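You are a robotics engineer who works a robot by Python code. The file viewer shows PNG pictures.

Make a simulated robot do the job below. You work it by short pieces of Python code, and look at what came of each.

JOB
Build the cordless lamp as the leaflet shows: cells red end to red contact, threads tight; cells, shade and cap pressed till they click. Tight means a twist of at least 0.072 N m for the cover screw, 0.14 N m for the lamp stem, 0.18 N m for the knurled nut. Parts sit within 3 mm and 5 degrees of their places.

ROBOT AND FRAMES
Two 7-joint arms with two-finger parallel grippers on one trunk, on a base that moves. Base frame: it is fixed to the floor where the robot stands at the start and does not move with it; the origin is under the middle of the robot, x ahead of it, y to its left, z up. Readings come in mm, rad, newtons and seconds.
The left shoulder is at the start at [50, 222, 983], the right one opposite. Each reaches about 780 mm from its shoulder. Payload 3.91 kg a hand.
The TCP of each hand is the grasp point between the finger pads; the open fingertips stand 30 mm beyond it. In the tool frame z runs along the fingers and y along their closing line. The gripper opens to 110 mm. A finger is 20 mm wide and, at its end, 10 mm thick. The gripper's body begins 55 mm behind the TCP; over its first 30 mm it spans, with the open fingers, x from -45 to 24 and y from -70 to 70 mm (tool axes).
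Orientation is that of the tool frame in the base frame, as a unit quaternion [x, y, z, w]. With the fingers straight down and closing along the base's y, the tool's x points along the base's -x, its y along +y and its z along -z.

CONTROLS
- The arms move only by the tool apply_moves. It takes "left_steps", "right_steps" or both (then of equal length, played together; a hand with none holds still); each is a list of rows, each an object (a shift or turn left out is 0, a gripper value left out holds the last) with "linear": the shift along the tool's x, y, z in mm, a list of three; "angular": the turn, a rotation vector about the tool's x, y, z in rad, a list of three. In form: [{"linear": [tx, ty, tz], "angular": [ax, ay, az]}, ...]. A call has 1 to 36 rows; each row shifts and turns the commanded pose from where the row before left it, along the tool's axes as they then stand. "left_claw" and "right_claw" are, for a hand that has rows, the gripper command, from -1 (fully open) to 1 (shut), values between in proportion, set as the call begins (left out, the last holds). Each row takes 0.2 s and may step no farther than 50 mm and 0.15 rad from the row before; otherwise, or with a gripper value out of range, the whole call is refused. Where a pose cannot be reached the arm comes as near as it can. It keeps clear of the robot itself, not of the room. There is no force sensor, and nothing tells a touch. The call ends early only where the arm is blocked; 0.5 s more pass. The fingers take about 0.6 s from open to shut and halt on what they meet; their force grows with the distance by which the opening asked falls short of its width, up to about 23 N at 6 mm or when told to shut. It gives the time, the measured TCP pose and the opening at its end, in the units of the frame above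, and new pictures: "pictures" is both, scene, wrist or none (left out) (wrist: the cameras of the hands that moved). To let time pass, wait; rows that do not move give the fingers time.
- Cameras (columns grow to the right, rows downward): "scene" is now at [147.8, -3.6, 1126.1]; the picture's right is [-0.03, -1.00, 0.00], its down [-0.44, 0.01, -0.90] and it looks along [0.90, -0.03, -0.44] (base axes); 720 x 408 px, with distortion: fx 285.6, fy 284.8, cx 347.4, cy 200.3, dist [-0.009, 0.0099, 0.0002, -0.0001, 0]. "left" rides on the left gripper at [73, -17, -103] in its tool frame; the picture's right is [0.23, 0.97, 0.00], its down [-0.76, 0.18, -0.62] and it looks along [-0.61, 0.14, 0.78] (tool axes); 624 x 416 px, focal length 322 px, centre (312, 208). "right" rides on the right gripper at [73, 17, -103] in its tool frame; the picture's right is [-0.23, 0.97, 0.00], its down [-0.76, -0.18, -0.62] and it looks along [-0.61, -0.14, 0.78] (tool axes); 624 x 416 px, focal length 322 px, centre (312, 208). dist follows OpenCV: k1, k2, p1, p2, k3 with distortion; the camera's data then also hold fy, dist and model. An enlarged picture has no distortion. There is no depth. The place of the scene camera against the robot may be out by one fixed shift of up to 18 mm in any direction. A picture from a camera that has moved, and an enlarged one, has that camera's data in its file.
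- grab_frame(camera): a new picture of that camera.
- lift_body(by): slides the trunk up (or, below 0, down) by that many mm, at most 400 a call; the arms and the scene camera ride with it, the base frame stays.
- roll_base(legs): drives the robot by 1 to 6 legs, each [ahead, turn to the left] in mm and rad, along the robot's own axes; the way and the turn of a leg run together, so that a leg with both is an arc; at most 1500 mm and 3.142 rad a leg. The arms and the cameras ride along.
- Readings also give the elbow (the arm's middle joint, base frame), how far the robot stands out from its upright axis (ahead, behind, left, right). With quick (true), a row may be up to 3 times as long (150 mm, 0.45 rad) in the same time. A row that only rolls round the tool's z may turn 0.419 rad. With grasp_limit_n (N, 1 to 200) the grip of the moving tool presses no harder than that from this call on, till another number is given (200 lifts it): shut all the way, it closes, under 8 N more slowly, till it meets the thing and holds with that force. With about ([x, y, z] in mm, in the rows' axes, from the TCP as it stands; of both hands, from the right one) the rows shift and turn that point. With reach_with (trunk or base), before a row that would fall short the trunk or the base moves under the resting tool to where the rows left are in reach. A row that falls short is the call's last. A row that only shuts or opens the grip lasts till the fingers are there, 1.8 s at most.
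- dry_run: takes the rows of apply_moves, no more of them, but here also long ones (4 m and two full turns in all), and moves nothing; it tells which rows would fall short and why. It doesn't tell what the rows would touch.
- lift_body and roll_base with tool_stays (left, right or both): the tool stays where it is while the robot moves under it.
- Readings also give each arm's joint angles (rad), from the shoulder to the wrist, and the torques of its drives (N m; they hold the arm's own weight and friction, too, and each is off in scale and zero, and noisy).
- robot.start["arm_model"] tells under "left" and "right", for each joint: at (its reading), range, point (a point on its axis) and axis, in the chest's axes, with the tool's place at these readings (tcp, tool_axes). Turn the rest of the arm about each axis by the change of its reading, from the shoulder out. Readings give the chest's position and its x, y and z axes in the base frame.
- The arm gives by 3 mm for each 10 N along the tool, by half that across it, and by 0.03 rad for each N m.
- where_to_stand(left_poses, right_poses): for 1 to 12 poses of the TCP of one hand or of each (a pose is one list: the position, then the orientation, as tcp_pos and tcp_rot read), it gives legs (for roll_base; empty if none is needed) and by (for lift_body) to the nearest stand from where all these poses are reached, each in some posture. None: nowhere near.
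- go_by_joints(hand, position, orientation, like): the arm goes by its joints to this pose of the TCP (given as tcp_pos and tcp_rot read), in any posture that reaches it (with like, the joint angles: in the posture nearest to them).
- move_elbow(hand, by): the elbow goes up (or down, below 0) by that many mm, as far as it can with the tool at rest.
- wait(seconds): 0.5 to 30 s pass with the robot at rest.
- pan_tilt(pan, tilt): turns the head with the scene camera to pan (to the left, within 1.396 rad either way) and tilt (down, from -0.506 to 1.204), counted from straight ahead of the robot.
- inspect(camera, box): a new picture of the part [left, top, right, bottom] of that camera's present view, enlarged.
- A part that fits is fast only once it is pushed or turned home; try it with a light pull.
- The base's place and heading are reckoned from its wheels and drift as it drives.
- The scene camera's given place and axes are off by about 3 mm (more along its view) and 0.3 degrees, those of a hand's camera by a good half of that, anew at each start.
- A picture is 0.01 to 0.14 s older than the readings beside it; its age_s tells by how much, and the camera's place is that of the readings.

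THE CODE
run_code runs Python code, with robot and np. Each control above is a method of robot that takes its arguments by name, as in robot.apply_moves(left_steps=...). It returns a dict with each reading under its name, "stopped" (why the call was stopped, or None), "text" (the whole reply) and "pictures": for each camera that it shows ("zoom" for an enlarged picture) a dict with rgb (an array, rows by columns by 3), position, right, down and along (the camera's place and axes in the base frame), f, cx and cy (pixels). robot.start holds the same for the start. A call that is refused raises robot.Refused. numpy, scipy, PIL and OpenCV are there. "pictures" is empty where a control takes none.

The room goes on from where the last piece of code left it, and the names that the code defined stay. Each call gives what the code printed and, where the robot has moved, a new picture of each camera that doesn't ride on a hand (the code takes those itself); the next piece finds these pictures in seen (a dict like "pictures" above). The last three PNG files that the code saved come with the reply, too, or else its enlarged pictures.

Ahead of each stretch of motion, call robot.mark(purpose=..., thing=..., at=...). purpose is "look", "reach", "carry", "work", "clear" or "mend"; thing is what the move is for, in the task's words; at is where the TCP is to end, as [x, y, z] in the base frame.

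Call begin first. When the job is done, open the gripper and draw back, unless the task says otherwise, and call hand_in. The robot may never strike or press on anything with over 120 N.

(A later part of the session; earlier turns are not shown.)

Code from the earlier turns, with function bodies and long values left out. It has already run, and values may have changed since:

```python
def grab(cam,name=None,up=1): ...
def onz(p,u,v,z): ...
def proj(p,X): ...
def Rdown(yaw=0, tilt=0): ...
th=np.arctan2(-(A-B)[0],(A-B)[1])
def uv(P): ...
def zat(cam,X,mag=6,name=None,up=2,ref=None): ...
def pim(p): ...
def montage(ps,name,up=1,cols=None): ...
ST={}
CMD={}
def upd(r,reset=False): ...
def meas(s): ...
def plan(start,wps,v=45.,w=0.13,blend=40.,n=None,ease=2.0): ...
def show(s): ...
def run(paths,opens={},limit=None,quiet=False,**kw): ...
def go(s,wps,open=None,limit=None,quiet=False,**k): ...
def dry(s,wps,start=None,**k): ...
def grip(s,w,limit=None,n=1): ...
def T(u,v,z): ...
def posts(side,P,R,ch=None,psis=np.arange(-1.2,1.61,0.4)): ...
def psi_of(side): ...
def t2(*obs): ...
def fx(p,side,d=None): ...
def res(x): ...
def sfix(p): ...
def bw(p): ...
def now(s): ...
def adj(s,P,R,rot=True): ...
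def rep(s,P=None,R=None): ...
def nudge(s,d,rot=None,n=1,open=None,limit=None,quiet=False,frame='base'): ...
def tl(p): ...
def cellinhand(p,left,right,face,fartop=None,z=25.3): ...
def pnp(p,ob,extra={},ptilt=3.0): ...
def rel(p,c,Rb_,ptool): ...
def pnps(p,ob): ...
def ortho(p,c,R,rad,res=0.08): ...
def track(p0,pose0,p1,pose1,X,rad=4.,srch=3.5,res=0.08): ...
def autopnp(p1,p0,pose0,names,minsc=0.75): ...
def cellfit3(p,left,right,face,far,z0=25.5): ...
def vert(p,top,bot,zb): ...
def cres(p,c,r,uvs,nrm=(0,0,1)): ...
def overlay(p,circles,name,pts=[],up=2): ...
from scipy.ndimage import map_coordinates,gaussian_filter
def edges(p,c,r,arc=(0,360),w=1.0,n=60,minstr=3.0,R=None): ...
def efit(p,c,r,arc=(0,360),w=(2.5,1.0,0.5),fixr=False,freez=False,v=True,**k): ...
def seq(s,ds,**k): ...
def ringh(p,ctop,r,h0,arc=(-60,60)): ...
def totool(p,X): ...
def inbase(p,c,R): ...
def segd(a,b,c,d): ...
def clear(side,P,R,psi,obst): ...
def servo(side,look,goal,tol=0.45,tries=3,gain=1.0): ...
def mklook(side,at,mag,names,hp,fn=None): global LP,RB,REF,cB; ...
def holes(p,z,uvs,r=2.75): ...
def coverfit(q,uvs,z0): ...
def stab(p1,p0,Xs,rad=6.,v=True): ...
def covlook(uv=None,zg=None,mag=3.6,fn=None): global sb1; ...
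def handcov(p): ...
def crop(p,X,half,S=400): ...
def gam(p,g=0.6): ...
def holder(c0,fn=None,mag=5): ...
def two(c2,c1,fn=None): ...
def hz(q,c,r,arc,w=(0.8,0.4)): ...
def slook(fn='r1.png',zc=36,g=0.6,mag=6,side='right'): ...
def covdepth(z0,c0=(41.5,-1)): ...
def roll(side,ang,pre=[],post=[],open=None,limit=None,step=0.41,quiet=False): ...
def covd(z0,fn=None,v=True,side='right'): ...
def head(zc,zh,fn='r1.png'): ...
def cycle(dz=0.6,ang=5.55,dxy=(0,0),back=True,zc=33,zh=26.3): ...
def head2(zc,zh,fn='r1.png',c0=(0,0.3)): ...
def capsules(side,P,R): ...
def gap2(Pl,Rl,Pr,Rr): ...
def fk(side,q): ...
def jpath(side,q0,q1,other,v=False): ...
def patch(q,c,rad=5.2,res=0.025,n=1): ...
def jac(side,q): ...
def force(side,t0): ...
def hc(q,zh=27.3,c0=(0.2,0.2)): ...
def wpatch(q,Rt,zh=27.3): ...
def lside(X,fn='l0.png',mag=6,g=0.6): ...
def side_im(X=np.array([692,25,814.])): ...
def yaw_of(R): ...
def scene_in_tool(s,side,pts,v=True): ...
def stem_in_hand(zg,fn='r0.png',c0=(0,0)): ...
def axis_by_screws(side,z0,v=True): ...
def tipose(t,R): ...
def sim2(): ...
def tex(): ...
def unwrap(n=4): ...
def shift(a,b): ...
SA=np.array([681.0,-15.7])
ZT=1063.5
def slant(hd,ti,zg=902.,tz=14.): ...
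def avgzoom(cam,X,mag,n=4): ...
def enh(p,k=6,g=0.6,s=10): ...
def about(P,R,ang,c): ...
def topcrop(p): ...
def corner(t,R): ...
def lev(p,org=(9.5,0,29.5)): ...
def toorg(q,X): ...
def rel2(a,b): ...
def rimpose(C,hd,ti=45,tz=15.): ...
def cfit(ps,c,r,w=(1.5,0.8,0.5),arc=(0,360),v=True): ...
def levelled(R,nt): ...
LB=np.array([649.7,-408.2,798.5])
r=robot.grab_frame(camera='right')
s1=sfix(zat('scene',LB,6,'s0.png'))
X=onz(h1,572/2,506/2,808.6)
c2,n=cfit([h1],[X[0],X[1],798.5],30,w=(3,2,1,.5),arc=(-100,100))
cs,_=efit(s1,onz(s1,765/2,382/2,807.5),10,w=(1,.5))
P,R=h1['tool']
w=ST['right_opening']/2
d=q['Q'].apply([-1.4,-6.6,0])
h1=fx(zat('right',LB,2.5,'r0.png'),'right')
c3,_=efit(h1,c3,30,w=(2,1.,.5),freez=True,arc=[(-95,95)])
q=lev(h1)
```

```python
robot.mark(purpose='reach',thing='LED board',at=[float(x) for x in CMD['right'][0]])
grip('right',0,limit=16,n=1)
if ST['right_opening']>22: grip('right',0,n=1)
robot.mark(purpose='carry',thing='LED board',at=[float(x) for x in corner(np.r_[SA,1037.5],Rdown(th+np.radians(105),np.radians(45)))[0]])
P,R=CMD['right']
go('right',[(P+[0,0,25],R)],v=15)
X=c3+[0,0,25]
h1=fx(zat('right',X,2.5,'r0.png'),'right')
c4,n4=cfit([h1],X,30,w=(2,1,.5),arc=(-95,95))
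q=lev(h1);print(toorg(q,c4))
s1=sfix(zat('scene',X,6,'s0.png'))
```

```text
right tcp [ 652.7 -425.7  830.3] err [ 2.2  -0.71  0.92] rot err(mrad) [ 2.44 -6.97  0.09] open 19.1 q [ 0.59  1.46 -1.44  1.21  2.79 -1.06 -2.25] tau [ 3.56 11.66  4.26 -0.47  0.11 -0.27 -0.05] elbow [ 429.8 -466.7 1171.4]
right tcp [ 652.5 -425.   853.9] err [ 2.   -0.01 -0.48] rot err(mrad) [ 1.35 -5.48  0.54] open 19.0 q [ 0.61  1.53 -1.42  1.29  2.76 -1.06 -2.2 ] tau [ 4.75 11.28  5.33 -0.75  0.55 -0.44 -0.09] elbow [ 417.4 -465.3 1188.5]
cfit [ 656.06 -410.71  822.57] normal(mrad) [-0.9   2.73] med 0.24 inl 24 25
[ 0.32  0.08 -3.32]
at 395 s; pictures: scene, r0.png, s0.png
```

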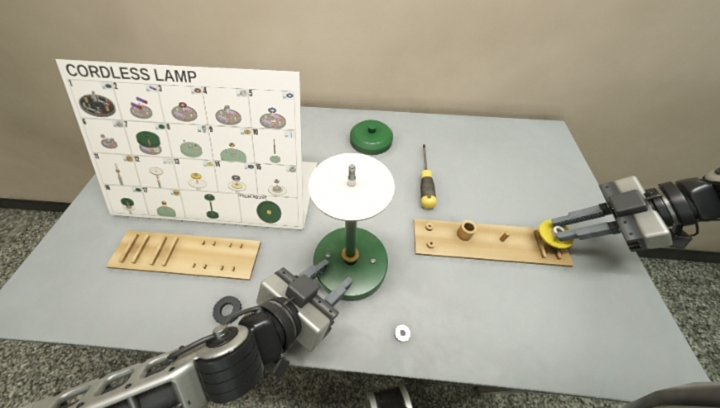

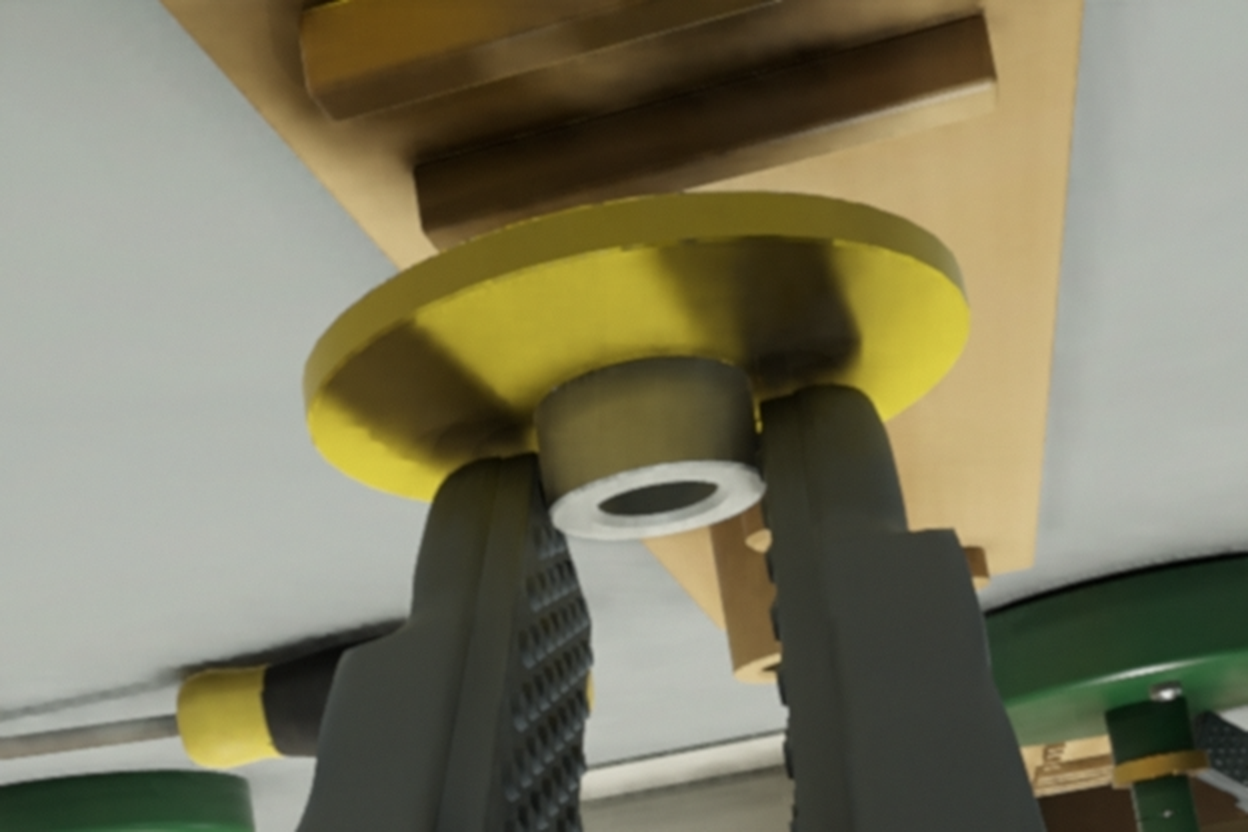

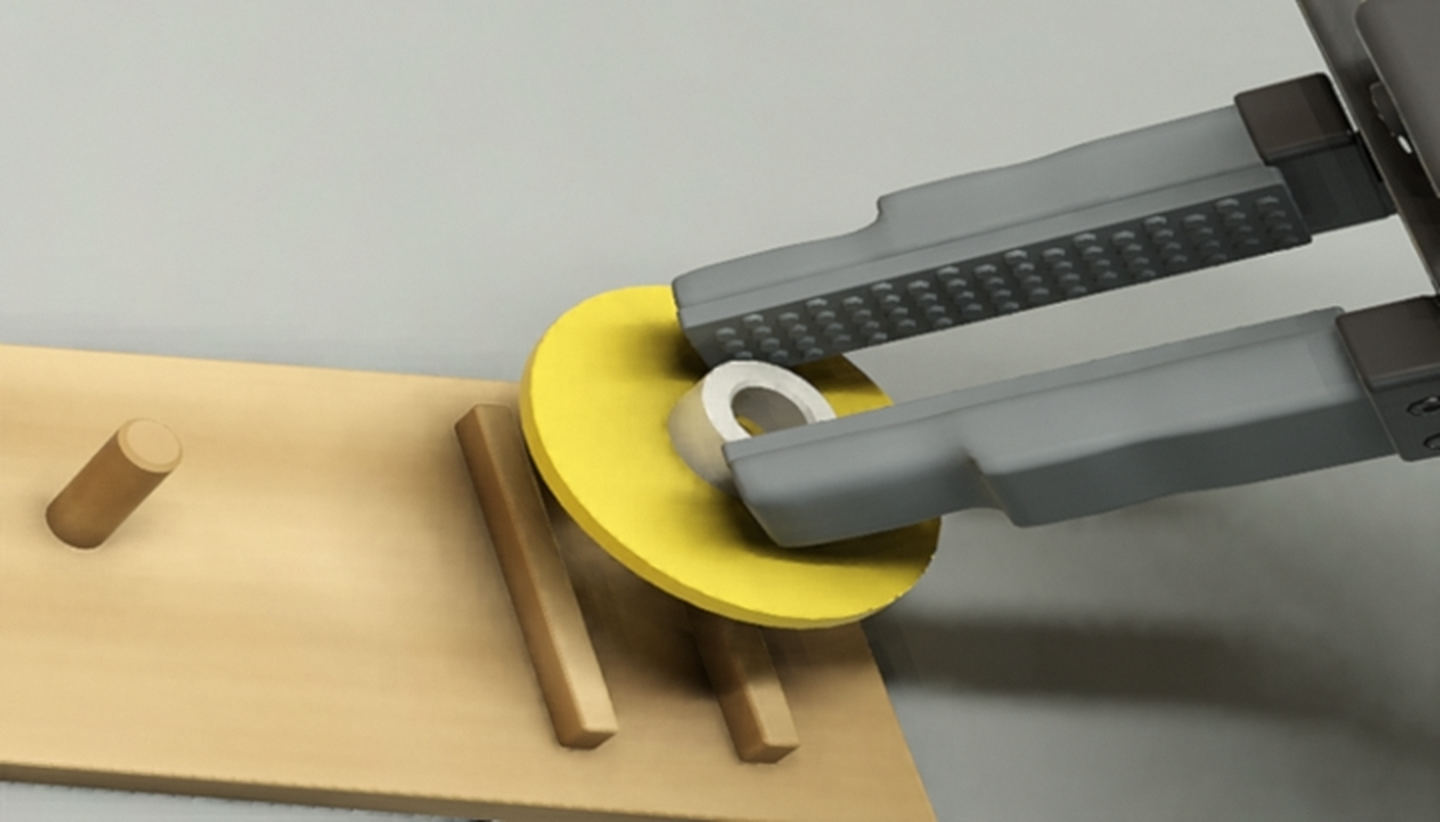

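```python
cL=totool(h1,c4);print(cL)
Rd=rimpose([0,0,0],110)[1];Pd=np.r_[SA+[-0.4,0.3],ZT+4+11]-Rd.apply(cL)
wps=[(np.r_[CMD['right'][0][:2]+[10,120],1050],rimpose([0,0,0],95)[1]),(Pd+[5,-100,12],rimpose([0,0,0],106)[1]),(Pd,Rd)]
dry('right',wps+[(Pd-[0,0,45],Rd)])
go('right',wps,v=38,ease=3)
X=np.r_[SA,1062.]
s=sfix(zat('scene',X,4,'s0.png'))
h=fx(zat('right',X,2.2,'r0.png'),'right')
P,R=meas('right');c,n=cfit([h],P+R.apply(cL),30,arc=(-95,95));print(totool(h,c))
```

```text
[11.64  0.1  32.07]
15 every row is in reach
right tcp [ 683.   -29.4 1109.6] err [1.19 0.4  0.2 ] rot err(mrad) [ 2.01 -2.93 -3.05] open 19.0 q [ 1.1   0.96 -0.9   2.2   1.86 -1.24 -0.47] tau [ 9.18  2.41  5.97  0.86  0.16  0.71 -0.03] elbow [ 568.4 -404.3 1138.2]
cfit [ 681.04  -18.02 1077.58] normal(mrad) [-1.81 33.1 ] med 0.31 inl 11 12
[11.82  0.2  31.09]
at 399 s; pictures: scene, s0.png, r0.png
```

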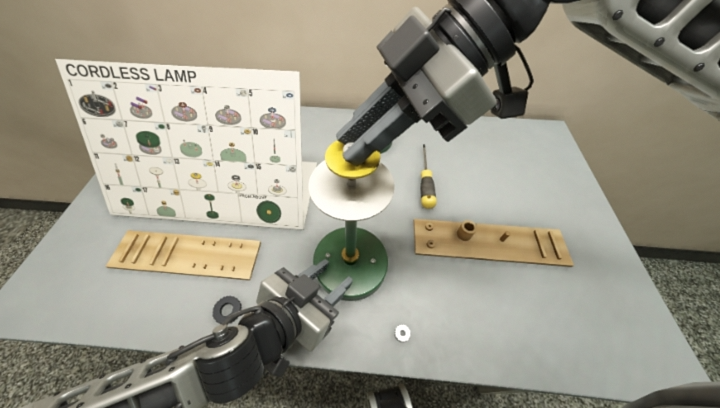

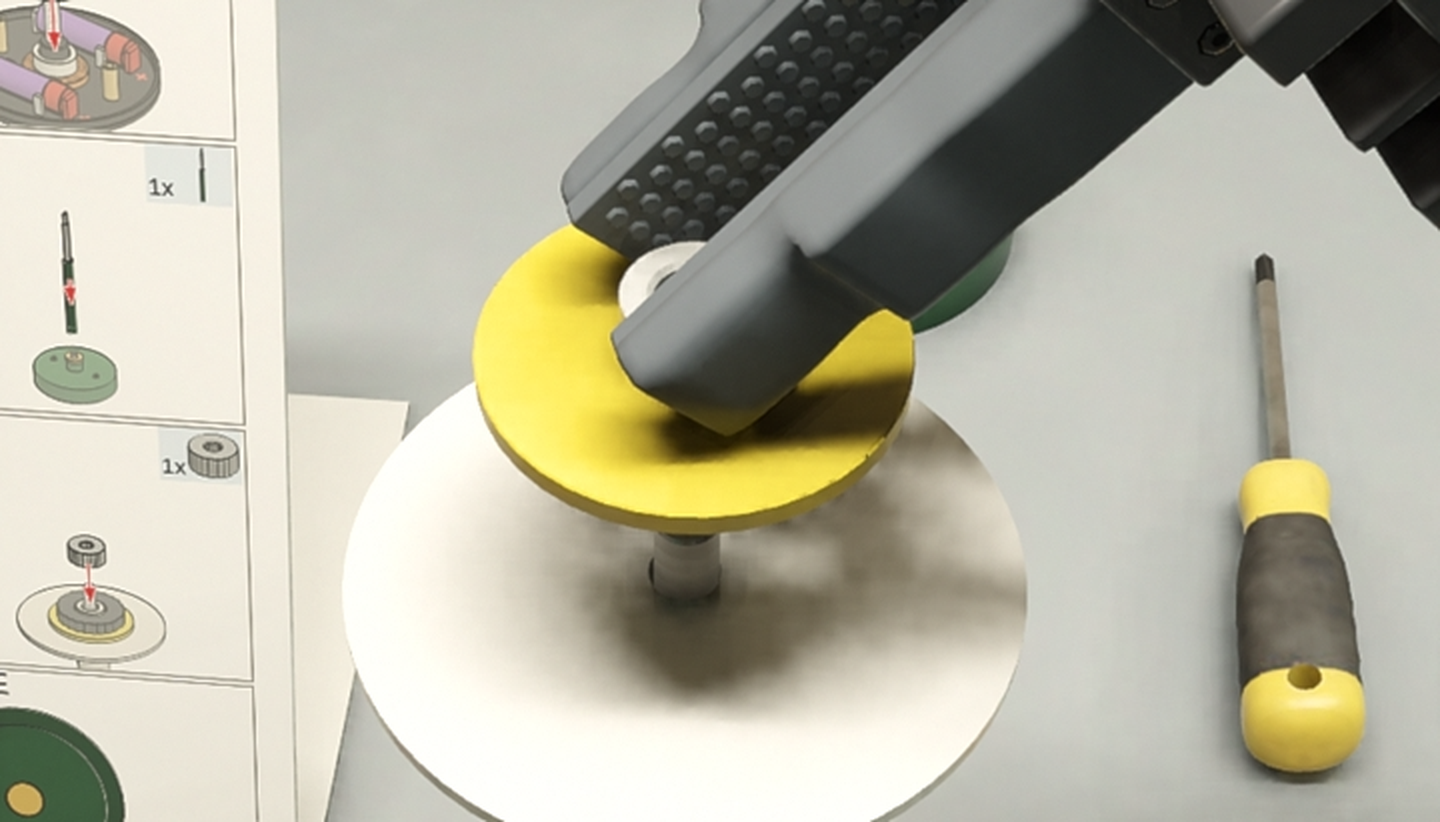

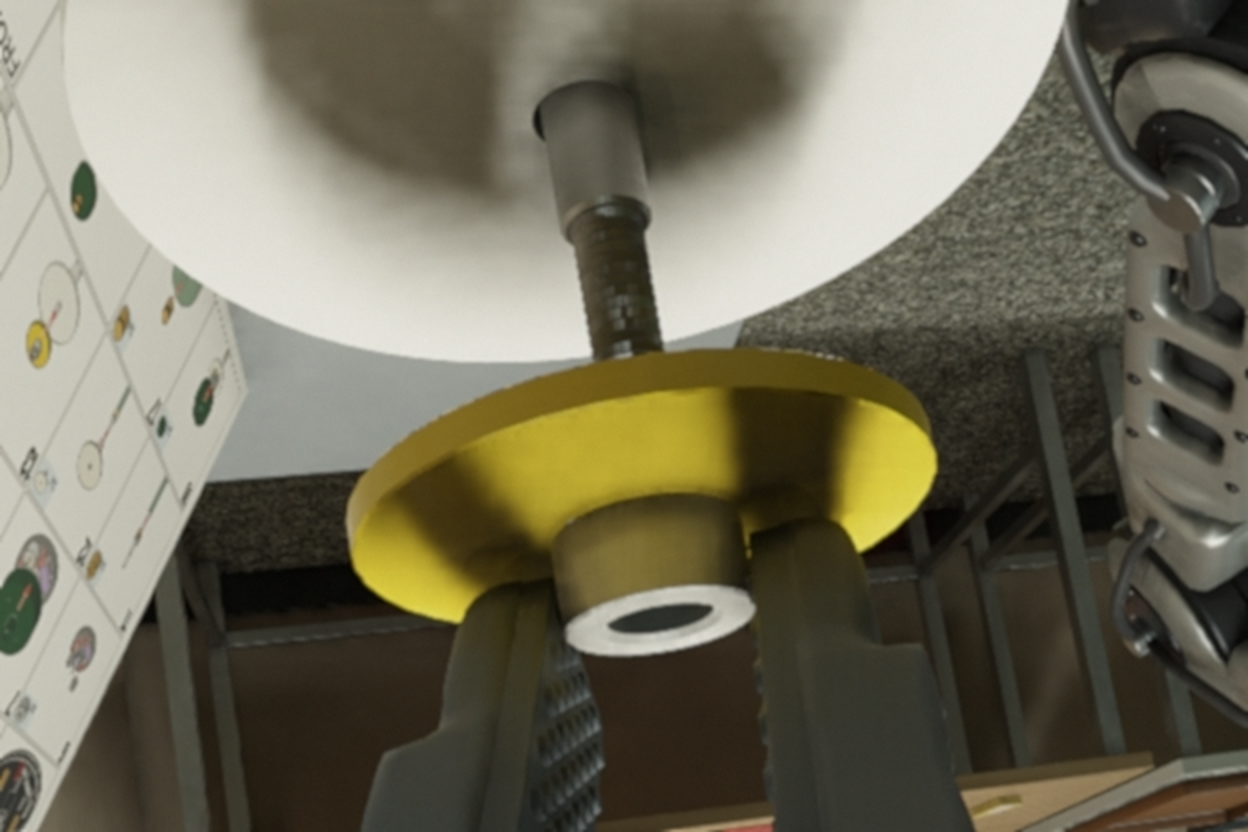

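```python
t0r=np.array(ST['right_joint torques'])
d=np.array([-0.65,0.7,0])
seq('right',[d+[0,0,-2],d+[0,0,-7],d+[0,0,-14],d+[0,0,-22],d+[0,0,-27]])
print(force('right',t0r))
X=np.r_[SA,1045.]
s=sfix(zat('scene',X,5,'s0.png'))
h=fx(zat('right',X,2.8,'r0.png'),'right')
```

```text
right tcp [ 681.4  -29.8 1081.8] err [ 0.24 -0.7  -0.6 ] rot err(mrad) [ 2.01 -2.93 -3.05] open 19.0 q [ 1.03  0.97 -0.93  2.21  1.81 -1.2  -0.51] tau [ 9.42  2.36  6.51  0.91  0.35  0.61 -0.07] elbow [ 559.9 -405.7 1125.6]
[-0.97 -1.54  1.68]
at 401 s; pictures: scene, s0.png, r0.png
```

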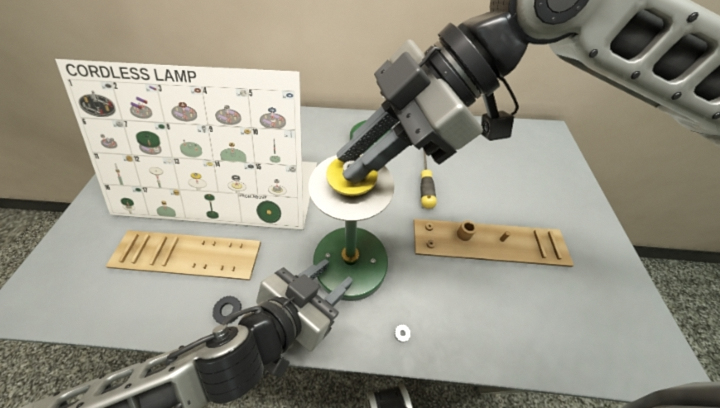

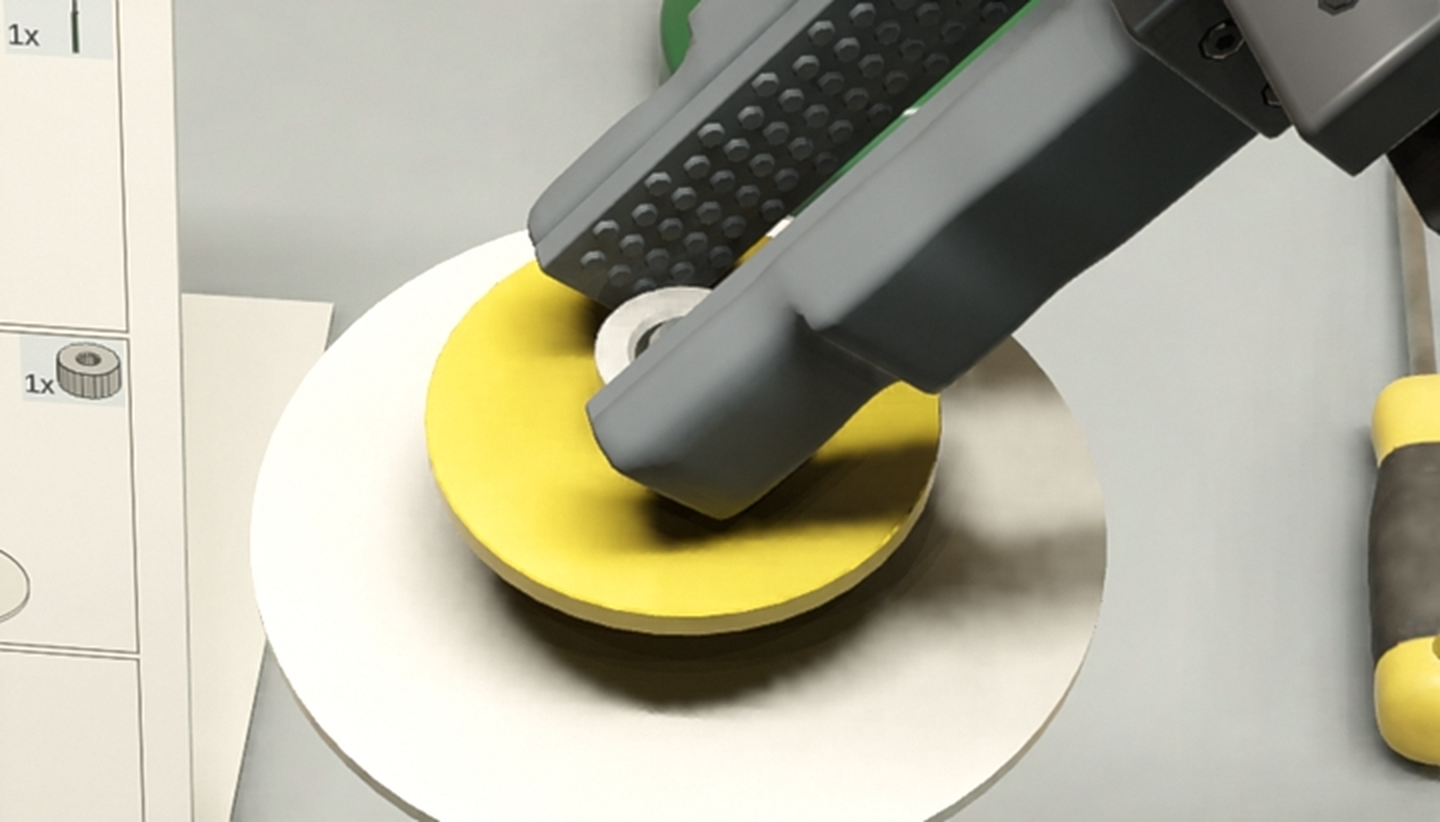

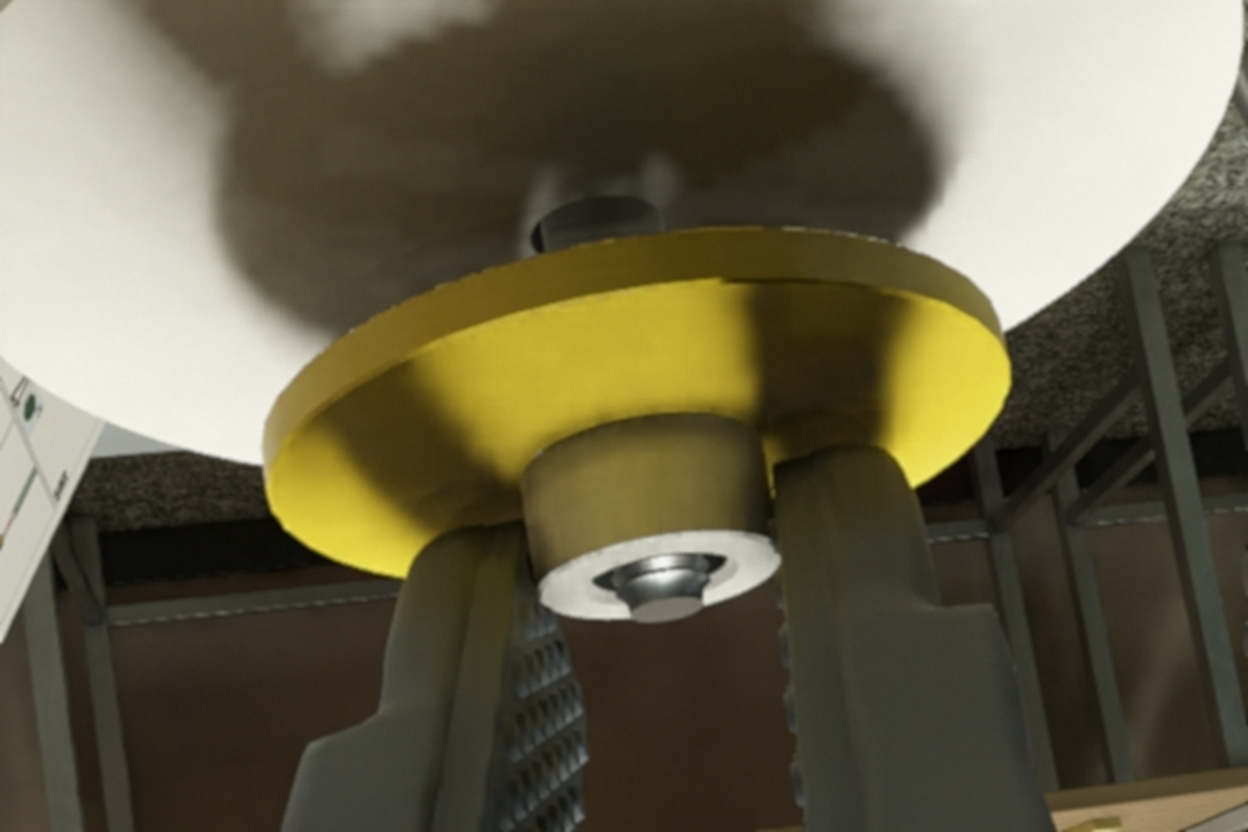

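```python
seq('right',[[0,0.1,-2],[0,0.2,-6],[0,0.2,-11],[0,0.2,-14.5],[0,0.2,-16.3]])
print(force('right',t0r))
X=np.r_[SA,1040.]
h=fx(zat('right',X,2.8,'r0.png'),'right')
```

```text
right tcp [ 681.1  -29.7 1066.2] err [-0.06 -0.8   0.1 ] rot err(mrad) [ 2.01 -2.93 -3.05] open 19.0 q [ 0.99  0.98 -0.94  2.21  1.78 -1.17 -0.54] tau [ 8.12  2.8   6.21  0.95  0.32  0.68 -0.1 ] elbow [ 554.8 -404.6 1123.1]
[-0.74 -0.27  0.19]
at 402 s; pictures: scene, r0.png
```

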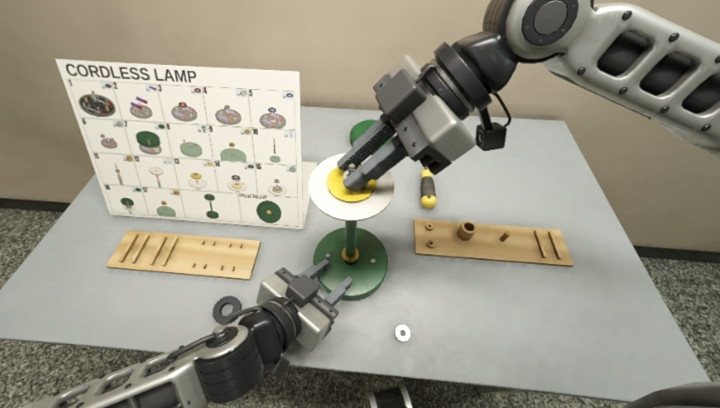

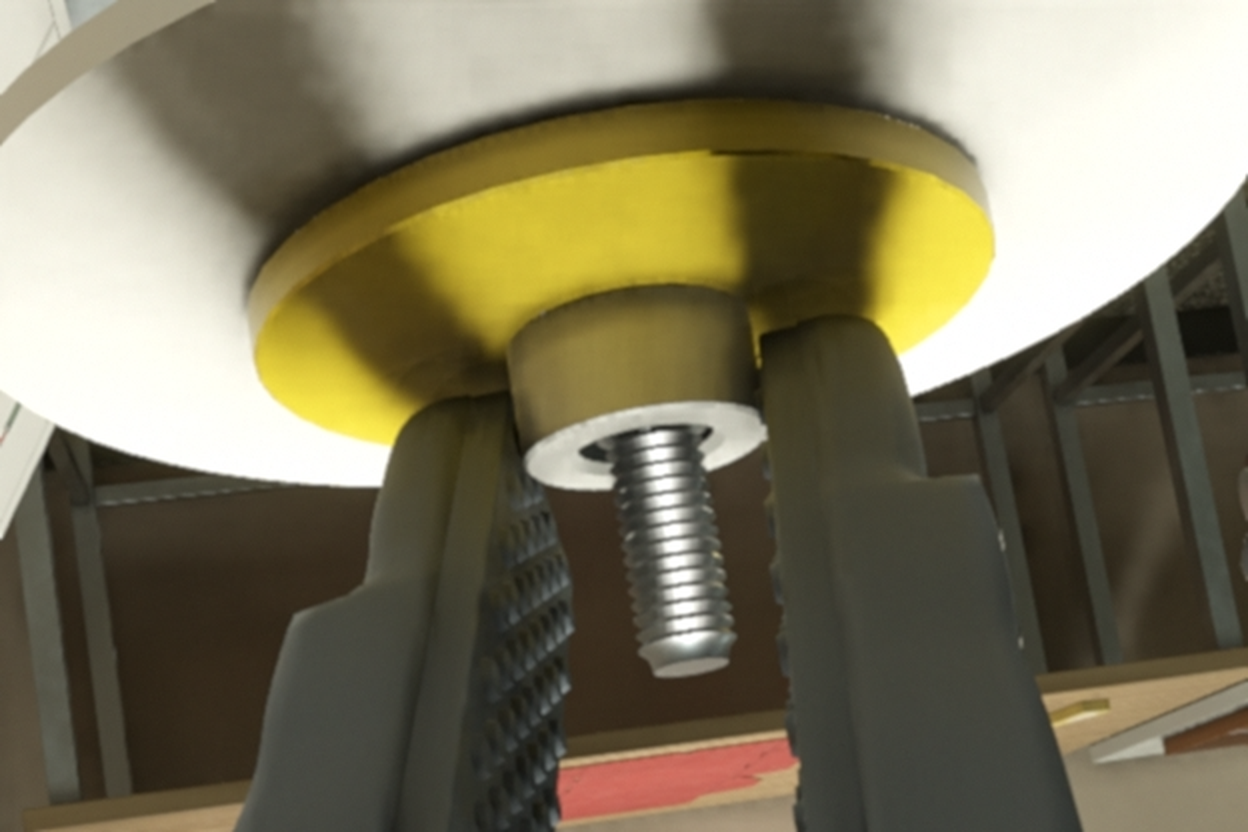

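```python
robot.mark(purpose='clear',thing='LED board',at=[float(x) for x in CMD['right'][0]])
grip('right',48,limit=200)
h=fx(zat('right',X,2.8,None),'right')
sr=sfix(zat('scene',T(67,380,785),6,None));sn=sfix(zat('scene',T(55,67,790),6,None))
pim(h).save('r0.png');montage([sr,sn],'s0.png',up=1.5,cols=1)
print('right hold');posts('right',*slant(105,65,915),psis=[-.4,0,.4])
for nm,Pq in (('ring',T(67,380,812)),('nut',T(55,67,812)),('lamp hi',np.r_[SA,1110]),('lamp lo',np.r_[SA,1067])):
    print(nm);posts('left',Pq,Rdown(th+np.radians(-30),0),psis=[-.4,0,.4,.8])
print(psi_of('left'))
```

```text
right tcp [ 681.1  -28.9 1066.8] err [-0.06 -0.    0.7 ] rot err(mrad) [ 2.03 -3.56  5.87] open 48.0 q [ 0.99  0.97 -0.94  2.2   1.78 -1.18 -0.55] tau [ 8.88  3.45  6.23  1.5   0.25  0.6  -0.09] elbow [ 557.3 -403.9 1120.9]
right hold
-0.4 elb [  72. -255. 1028.] [ 0.29  0.9  -0.76  1.98  1.85 -0.83 -1.21] | [ 0.29  0.9  -0.76  1.98 -1.29  0.83  1.94]
0 elb [ 128. -264. 1101.] [ 0.82  1.06 -1.43  1.98  2.26 -0.53 -1.46] | [ 0.82  1.06 -1.43  1.98 -0.88  0.53  1.68]
0.4 elb [ 177. -237. 1175.] [ 1.43  0.98 -2.18  1.98 -0.02  0.37  0.97]
ring
-0.4 elb [-127.  592. 1028.] [ 0.57  0.79 -1.22  2.08  0.8  -1.53  0.35] | [ 0.57  0.79 -1.22  2.08 -2.34  1.53 -2.79]
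0 elb [ -69.  615. 1101.] [ 1.06  0.82 -1.79  2.08  0.95 -1.26  0.58] | [ 1.06  0.82 -1.79  2.08 -2.19  1.26 -2.56]
0.4 elb [  -9.  599. 1174.] [ 1.47  0.66 -2.28  2.08  1.06 -0.96  0.79] | [ 1.47  0.66 -2.28  2.08 -2.08  0.96 -2.35]
0.8 elb [  44.  548. 1236.] 
nut
-0.4 elb [  52.  354. 1036.] [ 0.94 -0.21 -1.84  1.59  0.95 -1.49  1.09] | [ 0.94 -0.21 -1.84  1.59 -2.19  1.49 -2.05]
0 elb [  87.  335. 1103.] [ 1.21 -0.31 -2.05  1.59  1.2  -1.24  1.23] | [ 1.21 -0.31 -2.05  1.59 -1.94  1.24 -1.91]
0.4 elb [  98.  298. 1170.] 
0.8 elb [  83.  246. 1226.] 
lamp hi
-0.4 elb [ 102.  420. 1179.] 
0 elb [  94.  442. 1257.] [ 1.72  0.04 -1.42  1.67  1.73 -1.71  0.83] | [ 1.72  0.04 -1.42  1.67 -1.41  1.71 -2.31]
0.4 elb [  72.  436. 1334.] [ 2.01  0.04 -1.71  1.67  2.   -1.42  0.75] | [ 2.01  0.04 -1.71  1.67 -1.14  1.42 -2.4 ]
0.8 elb [  38.  402. 1399.] [ 2.29 -0.04 -1.98  1.67  2.31 -1.17  0.57] | [ 2.29 -0.04 -1.98  1.67 -0.83  1.17 -2.57]
lamp lo
-0.4 elb [  96.  426. 1155.] [ 1.36 -0.02 -1.22  1.7   1.39 -1.95  0.83] | [ 1.36 -0.02 -1.22  1.7  -1.75  1.95 -2.31]
0 elb [  96.  445. 1235.] [ 1.65  0.05 -1.49  1.7   1.66 -1.64  0.84] | [ 1.65  0.05 -1.49  1.7  -1.49  1.64 -2.3 ]
0.4 elb [  81.  435. 1315.] [ 1.94  0.03 -1.77  1.7   1.92 -1.35  0.78] | [ 1.94  0.03 -1.77  1.7  -1.22  1.35 -2.37]
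0.8 elb [  52.  398. 1382.] [ 2.22 -0.07 -2.04  1.7   2.24 -1.08  0.62] | [ 2.22 -0.07 -2.04  1.7  -0.9   1.08 -2.52]
(np.float64(-0.76), np.float64(2.4))
at 403 s; pictures: scene, r0.png, s0.png
```

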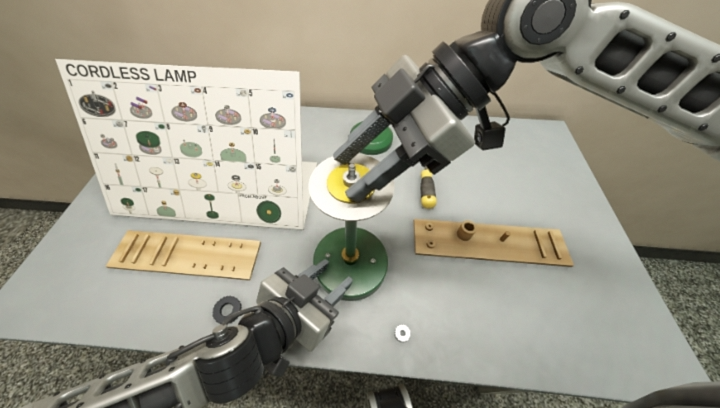

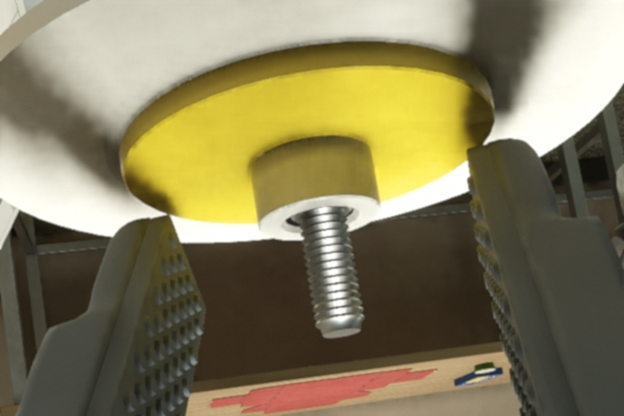

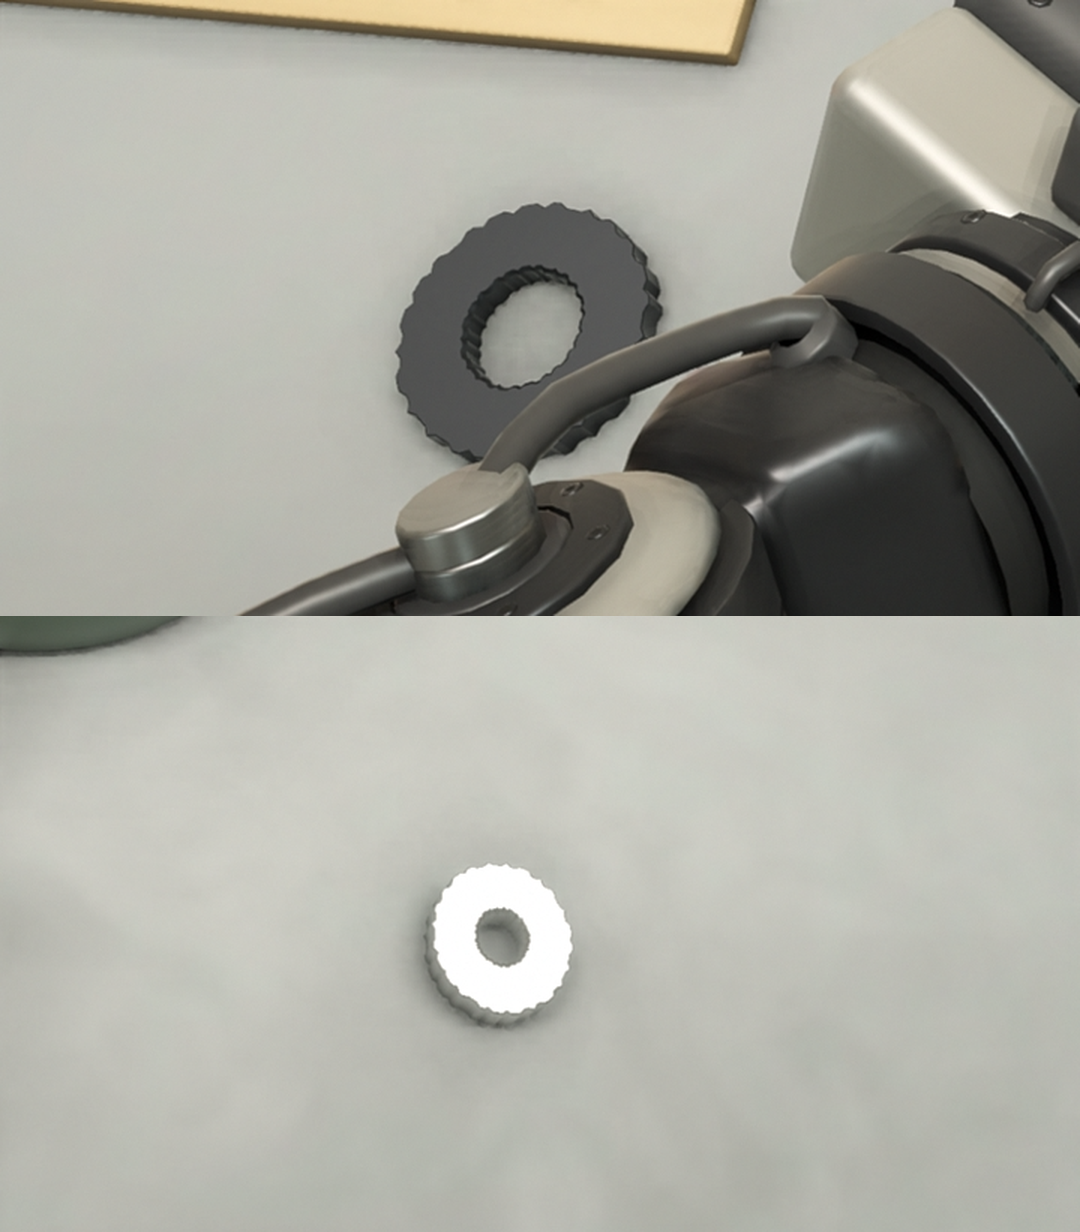

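```python
RC=onz(sr,523/1.5,327/1.5,787.5);print(RC,uv(RC))
c,r=efit(sr,RC,10.8,w=(1.5,.8));c,r=efit(sr,c,23,w=(1.5,.8),arc=(90,270))
NC=onz(sn,503/1.5,(937-616)/1.5,791.5);print(NC,uv(NC));efit(sn,NC,12.5,w=(1.5,.8))
P,R=CMD['right'];hdir=R.apply([0,0,1]);hdir[2]=0;hdir/=np.linalg.norm(hdir)
Ph,Rh=slant(108,62,915)
wr=[(P-88*hdir+[0,0,6],R),(Ph-88*hdir+[0,0,8],Rh),(Ph,Rh)]
Pl,Rl=CMD['left'];Rr_=Rdown(th+np.radians(-25),0)
wl=[(Pl+[0,0,25],Rl),(Pl+[-25,60,55],Rl),(np.r_[RC[:2],855.],Rr_)]
dry('right',wr,blend=25);dry('left',wl+[(np.r_[RC[:2],812.],Rr_)],blend=20)
pr_=plan(CMD['right'],wr,blend=25,n=15);pl_=plan(CMD['left'],wl,blend=20,n=15)
print([gap2(*a,*b)[0] for a,b in zip(pl_,pr_)])
print([np.round(np.r_[np.linalg.norm((p+r.apply([-10,0,30]))[:2]-SA),(p+r.apply([10,0,30]))[2]]) for p,r in pr_])
print([np.round(p) for p,r in pl_[:5]])
```

```text
[636.4  211.35 787.5 ] [ 70.46 374.68]
efit [636.68 211.69 787.5 ] r 11.338 n 59 inl 40 med 0.99
efit [636.69 211.33 787.5 ] r 23.568 n 28 inl 15 med 0.76
[545.11 -79.09 791.5 ] [60.62 70.39]
efit [545.03 -78.83 791.5 ] r 12.398 n 60 inl 40 med 1.15
10 every row is in reach
13 every row is in reach
[150, 152, 185, 220, 232, 229, 226, 224, 223, 222, 212, 192, 171, 156, 150]
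[array([   9., 1038.]), array([   9., 1039.]), array([  34., 1041.]), array([  57., 1042.]), array([  70., 1032.]), array([  72., 1010.]), array([ 71., 987.]), array([ 70., 963.]), array([ 70., 940.]), array([ 67., 918.]), array([ 53., 906.]), array([ 30., 903.]), array([  6., 901.]), array([ 13., 899.]), array([ 19., 899.])]
[array([637.,  32., 837.]), array([634.,  40., 857.]), array([622.,  69., 871.]), array([614.,  94., 881.]), array([615., 106., 880.])]
at 403 s; pictures: scene
```

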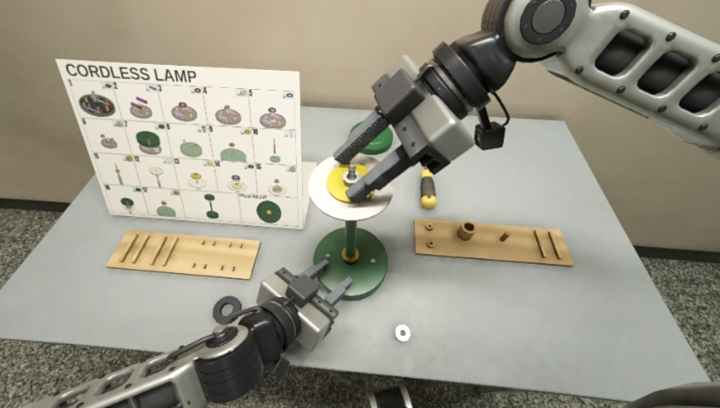

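```python
robot.mark(purpose='reach',thing='black ring (left), lamp stem to steady it (right)',at=[float(RC[0]),float(RC[1]),812.])
run({'left':pl_,'right':pr_})
hl=fx(zat('left',RC,2.5,'l0.png'),'left')
hr=fx(grab('right','r0.png',2),'right')
```

```text
left tcp [636.1 212.1 854.1] err [-0.3   0.75 -0.9 ] rot err(mrad) [ 1.88 -0.69 -0.09] open 42.0 q [ 0.84  0.84 -1.4   2.17  0.96 -1.52  0.58] tau [ 7.2   2.98  3.52  3.03 -0.07 -0.01  0.01] elbow [ 541.2  483.7 1067.5]
right tcp [682.9 -25.2 922.5] err [1.38 2.85 0.93] rot err(mrad) [ 1.73 -3.87  0.28] open 48.0 q [ 0.55  0.98 -1.04  1.97  1.95 -0.76 -1.23] tau [ 7.45  5.03  6.06  3.92  0.58  0.32 -0.03] elbow [ 502.7 -405.9 1060.1]
at 406 s; pictures: scene, l0.png, r0.png
```

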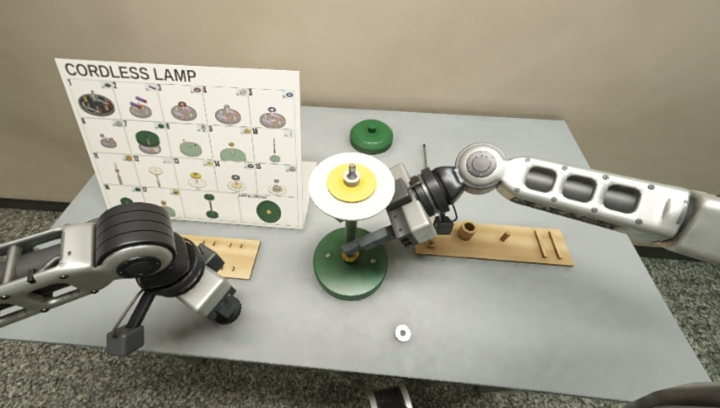

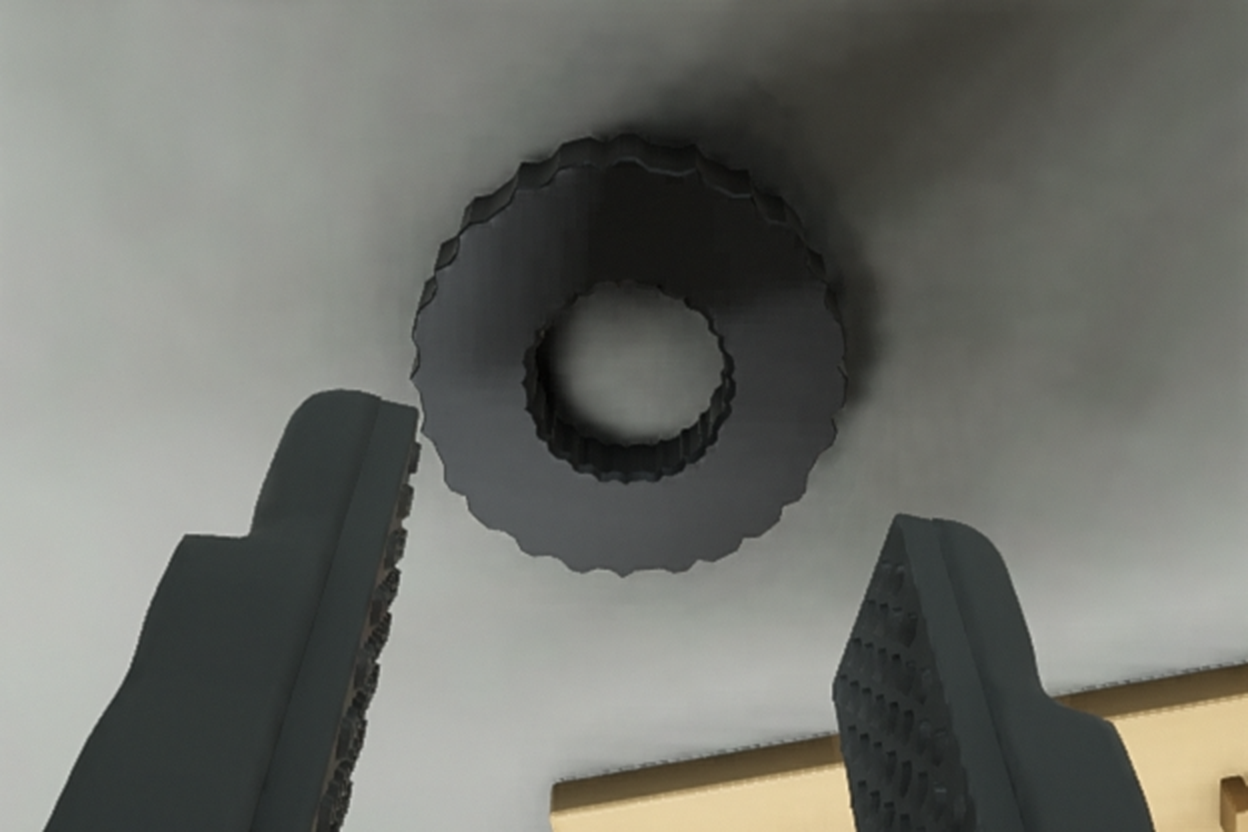

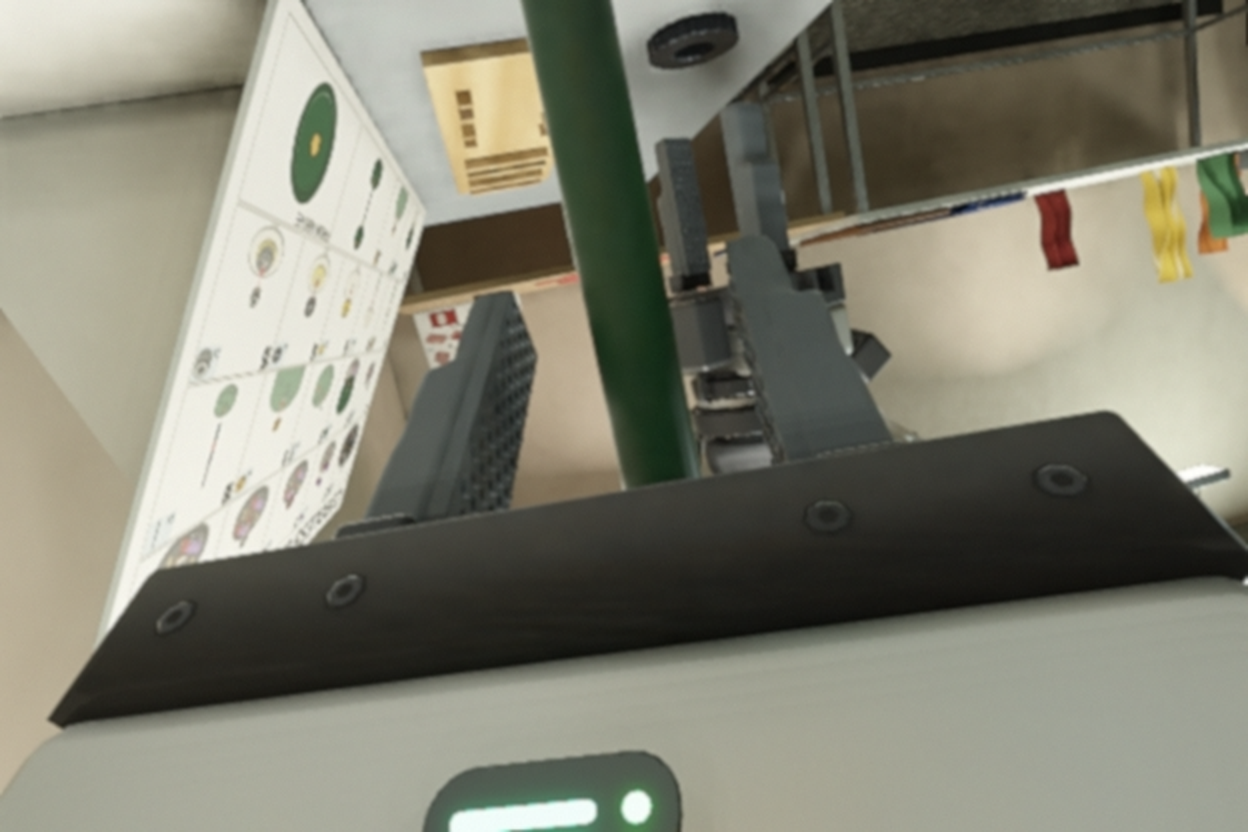

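```python
def vcyl(p,c,r,zs,w=2.0,v=True,fixr=True):
    """fit a vertical cylinder to its two silhouette edges"""
    img=gaussian_filter(np.asarray(p['rgb']).astype(float),(0.7,0.7,0));c=np.array(c[:2],float);o=p['position']
    for ww in (w,w/2):
        d=c-o[:2];D=np.linalg.norm(d);d/=D;t=np.array([-d[1],d[0]]);out=[]
        for sg in (1,-1):
            L=[]
            for z in zs:
                s=np.arange(-ww,ww,0.05);X=np.c_[c+np.outer(sg*(r/np.sqrt(1-(r/D)**2)+s),t),np.full(len(s),z)];U=proj(p,X)-0.5
                pr=np.stack([map_coordinates(img[...,k],[U[:,1],U[:,0]],order=1) for k in range(3)],1)
                g=np.linalg.norm(pr[4:]-pr[:-4],axis=1);L.append(s[2:-2][np.argmax(g)])
            out.append(np.median(L))
        c=c+t*(out[0]-out[1])/2
    if v: print('vcyl',c,'dr',round((out[0]+out[1])/2,2))
    return c
hr2=fx(zat('right',np.r_[SA,895],2,None),'right')
ct=vcyl(hr2,SA,9,np.arange(870,910,2.),w=3);print(totool(hr2,np.r_[ct,915]))
print(t2((hl,630,380),(sr,523/1.5*2,327/1.5*2)))
c,r=efit(hl,onz(hl,630/2,380/2,787.5),11.4,w=(1.5,.8),arc=(90,270));c2,r2=efit(hl,c,23.6,w=(1.5,1),arc=(60,300))
overlay(hl,[(c2,r2),(c2,11.3),(c2-[0,0,8],r2),(c2-[0,0,8],11.3)],'l0.png')
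```

```text
vcyl [680.78 -15.69] dr -0.05
[ 0.57  1.8  13.97]
(array([636.4 , 211.93, 785.58]), [0.61, 0.61])
efit [635.45 212.02 787.5 ] r 11.588 n 30 inl 18 med 1.05
efit [635.06 212.23 787.5 ] r 23.587 n 39 inl 16 med 2.06
at 406 s; pictures: l0.png
```

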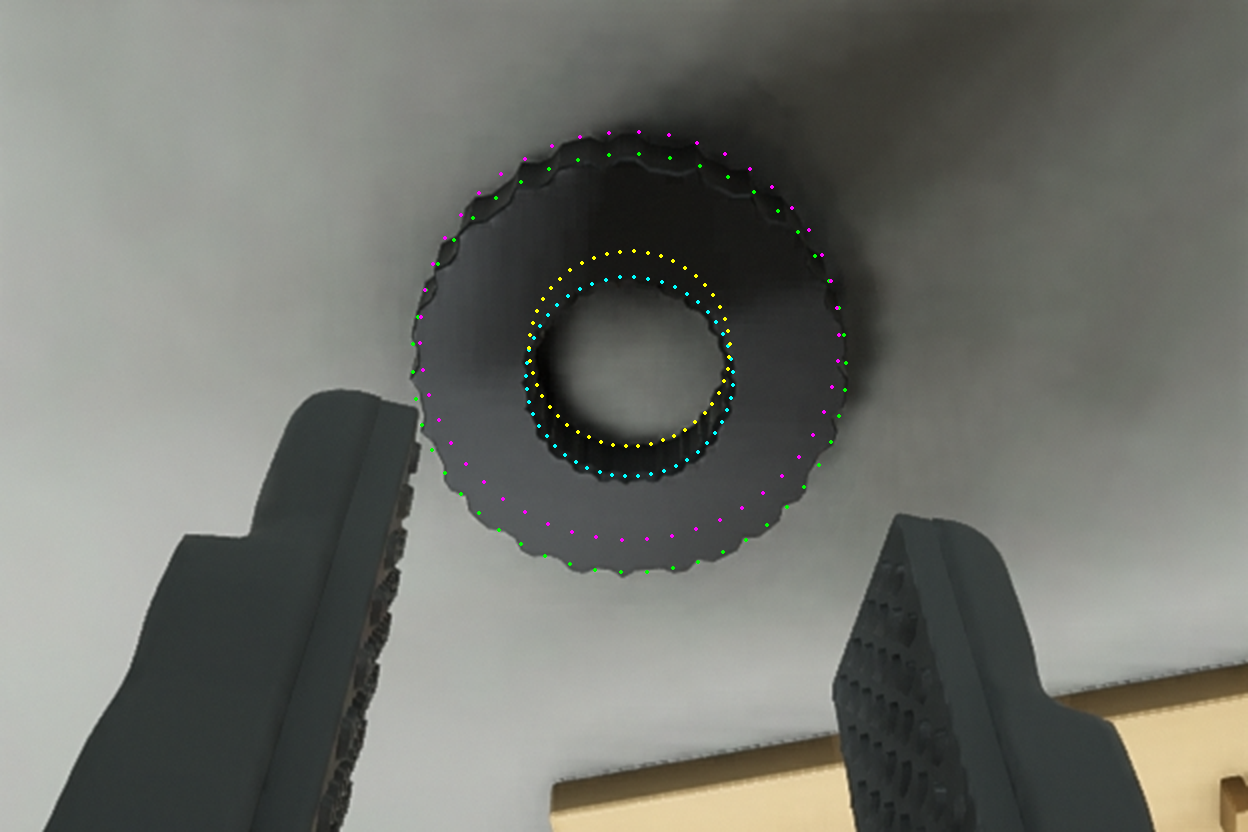

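```python
RC=np.array([635.8,211.8,788.5])
P,R=CMD['right']
robot.mark(purpose='reach',thing='black ring',at=[float(RC[0]),float(RC[1]),812.])
run({'left':plan(CMD['left'],[(np.r_[RC[:2],812.2],Rr_)],n=5),'right':plan(CMD['right'],[(P+R.apply([0,1.4,0]),R)],n=2)},{'left':68},limit=200)
hl=fx(zat('left',RC,2.,'l0.png'),'left')
hr2=fx(zat('right',np.r_[SA,895],2,None),'right')
ct=vcyl(hr2,SA,9,np.arange(870,910,2.),w=3);print(totool(hr2,np.r_[ct,915]))
c2,r2=efit(hl,RC,23.4,w=(2,1),arc=(60,300));print(totool(hl,c2))
```

```text
left tcp [637.2 211.7 810.8] err [ 1.4 -0.1 -1.4] rot err(mrad) [ 0.69  1.88 -0.09] open 67.7 q [ 0.77  0.81 -1.45  2.07  0.87 -1.43  0.55] tau [ 6.41  2.62  3.2   3.44 -0.09 -0.08  0.05] elbow [ 534.5  476.  1052.9]
right tcp [680.6 -28.  921.9] err [0.48 0.11 0.33] rot err(mrad) [ 1.73 -3.87  0.28] open 48.0 q [ 0.54  0.98 -1.04  1.97  1.95 -0.75 -1.23] tau [ 7.27  4.71  5.83  3.63  0.5   0.32 -0.07] elbow [ 500.4 -410.2 1060.3]
vcyl [678.72 -15.49] dr -0.14
[-0.04 -0.01 14.46]
efit [634.85 211.38 788.5 ] r 23.779 n 40 inl 17 med 1.77
[ 1.49 -1.08 23.44]
at 407 s; pictures: scene, l0.png
```

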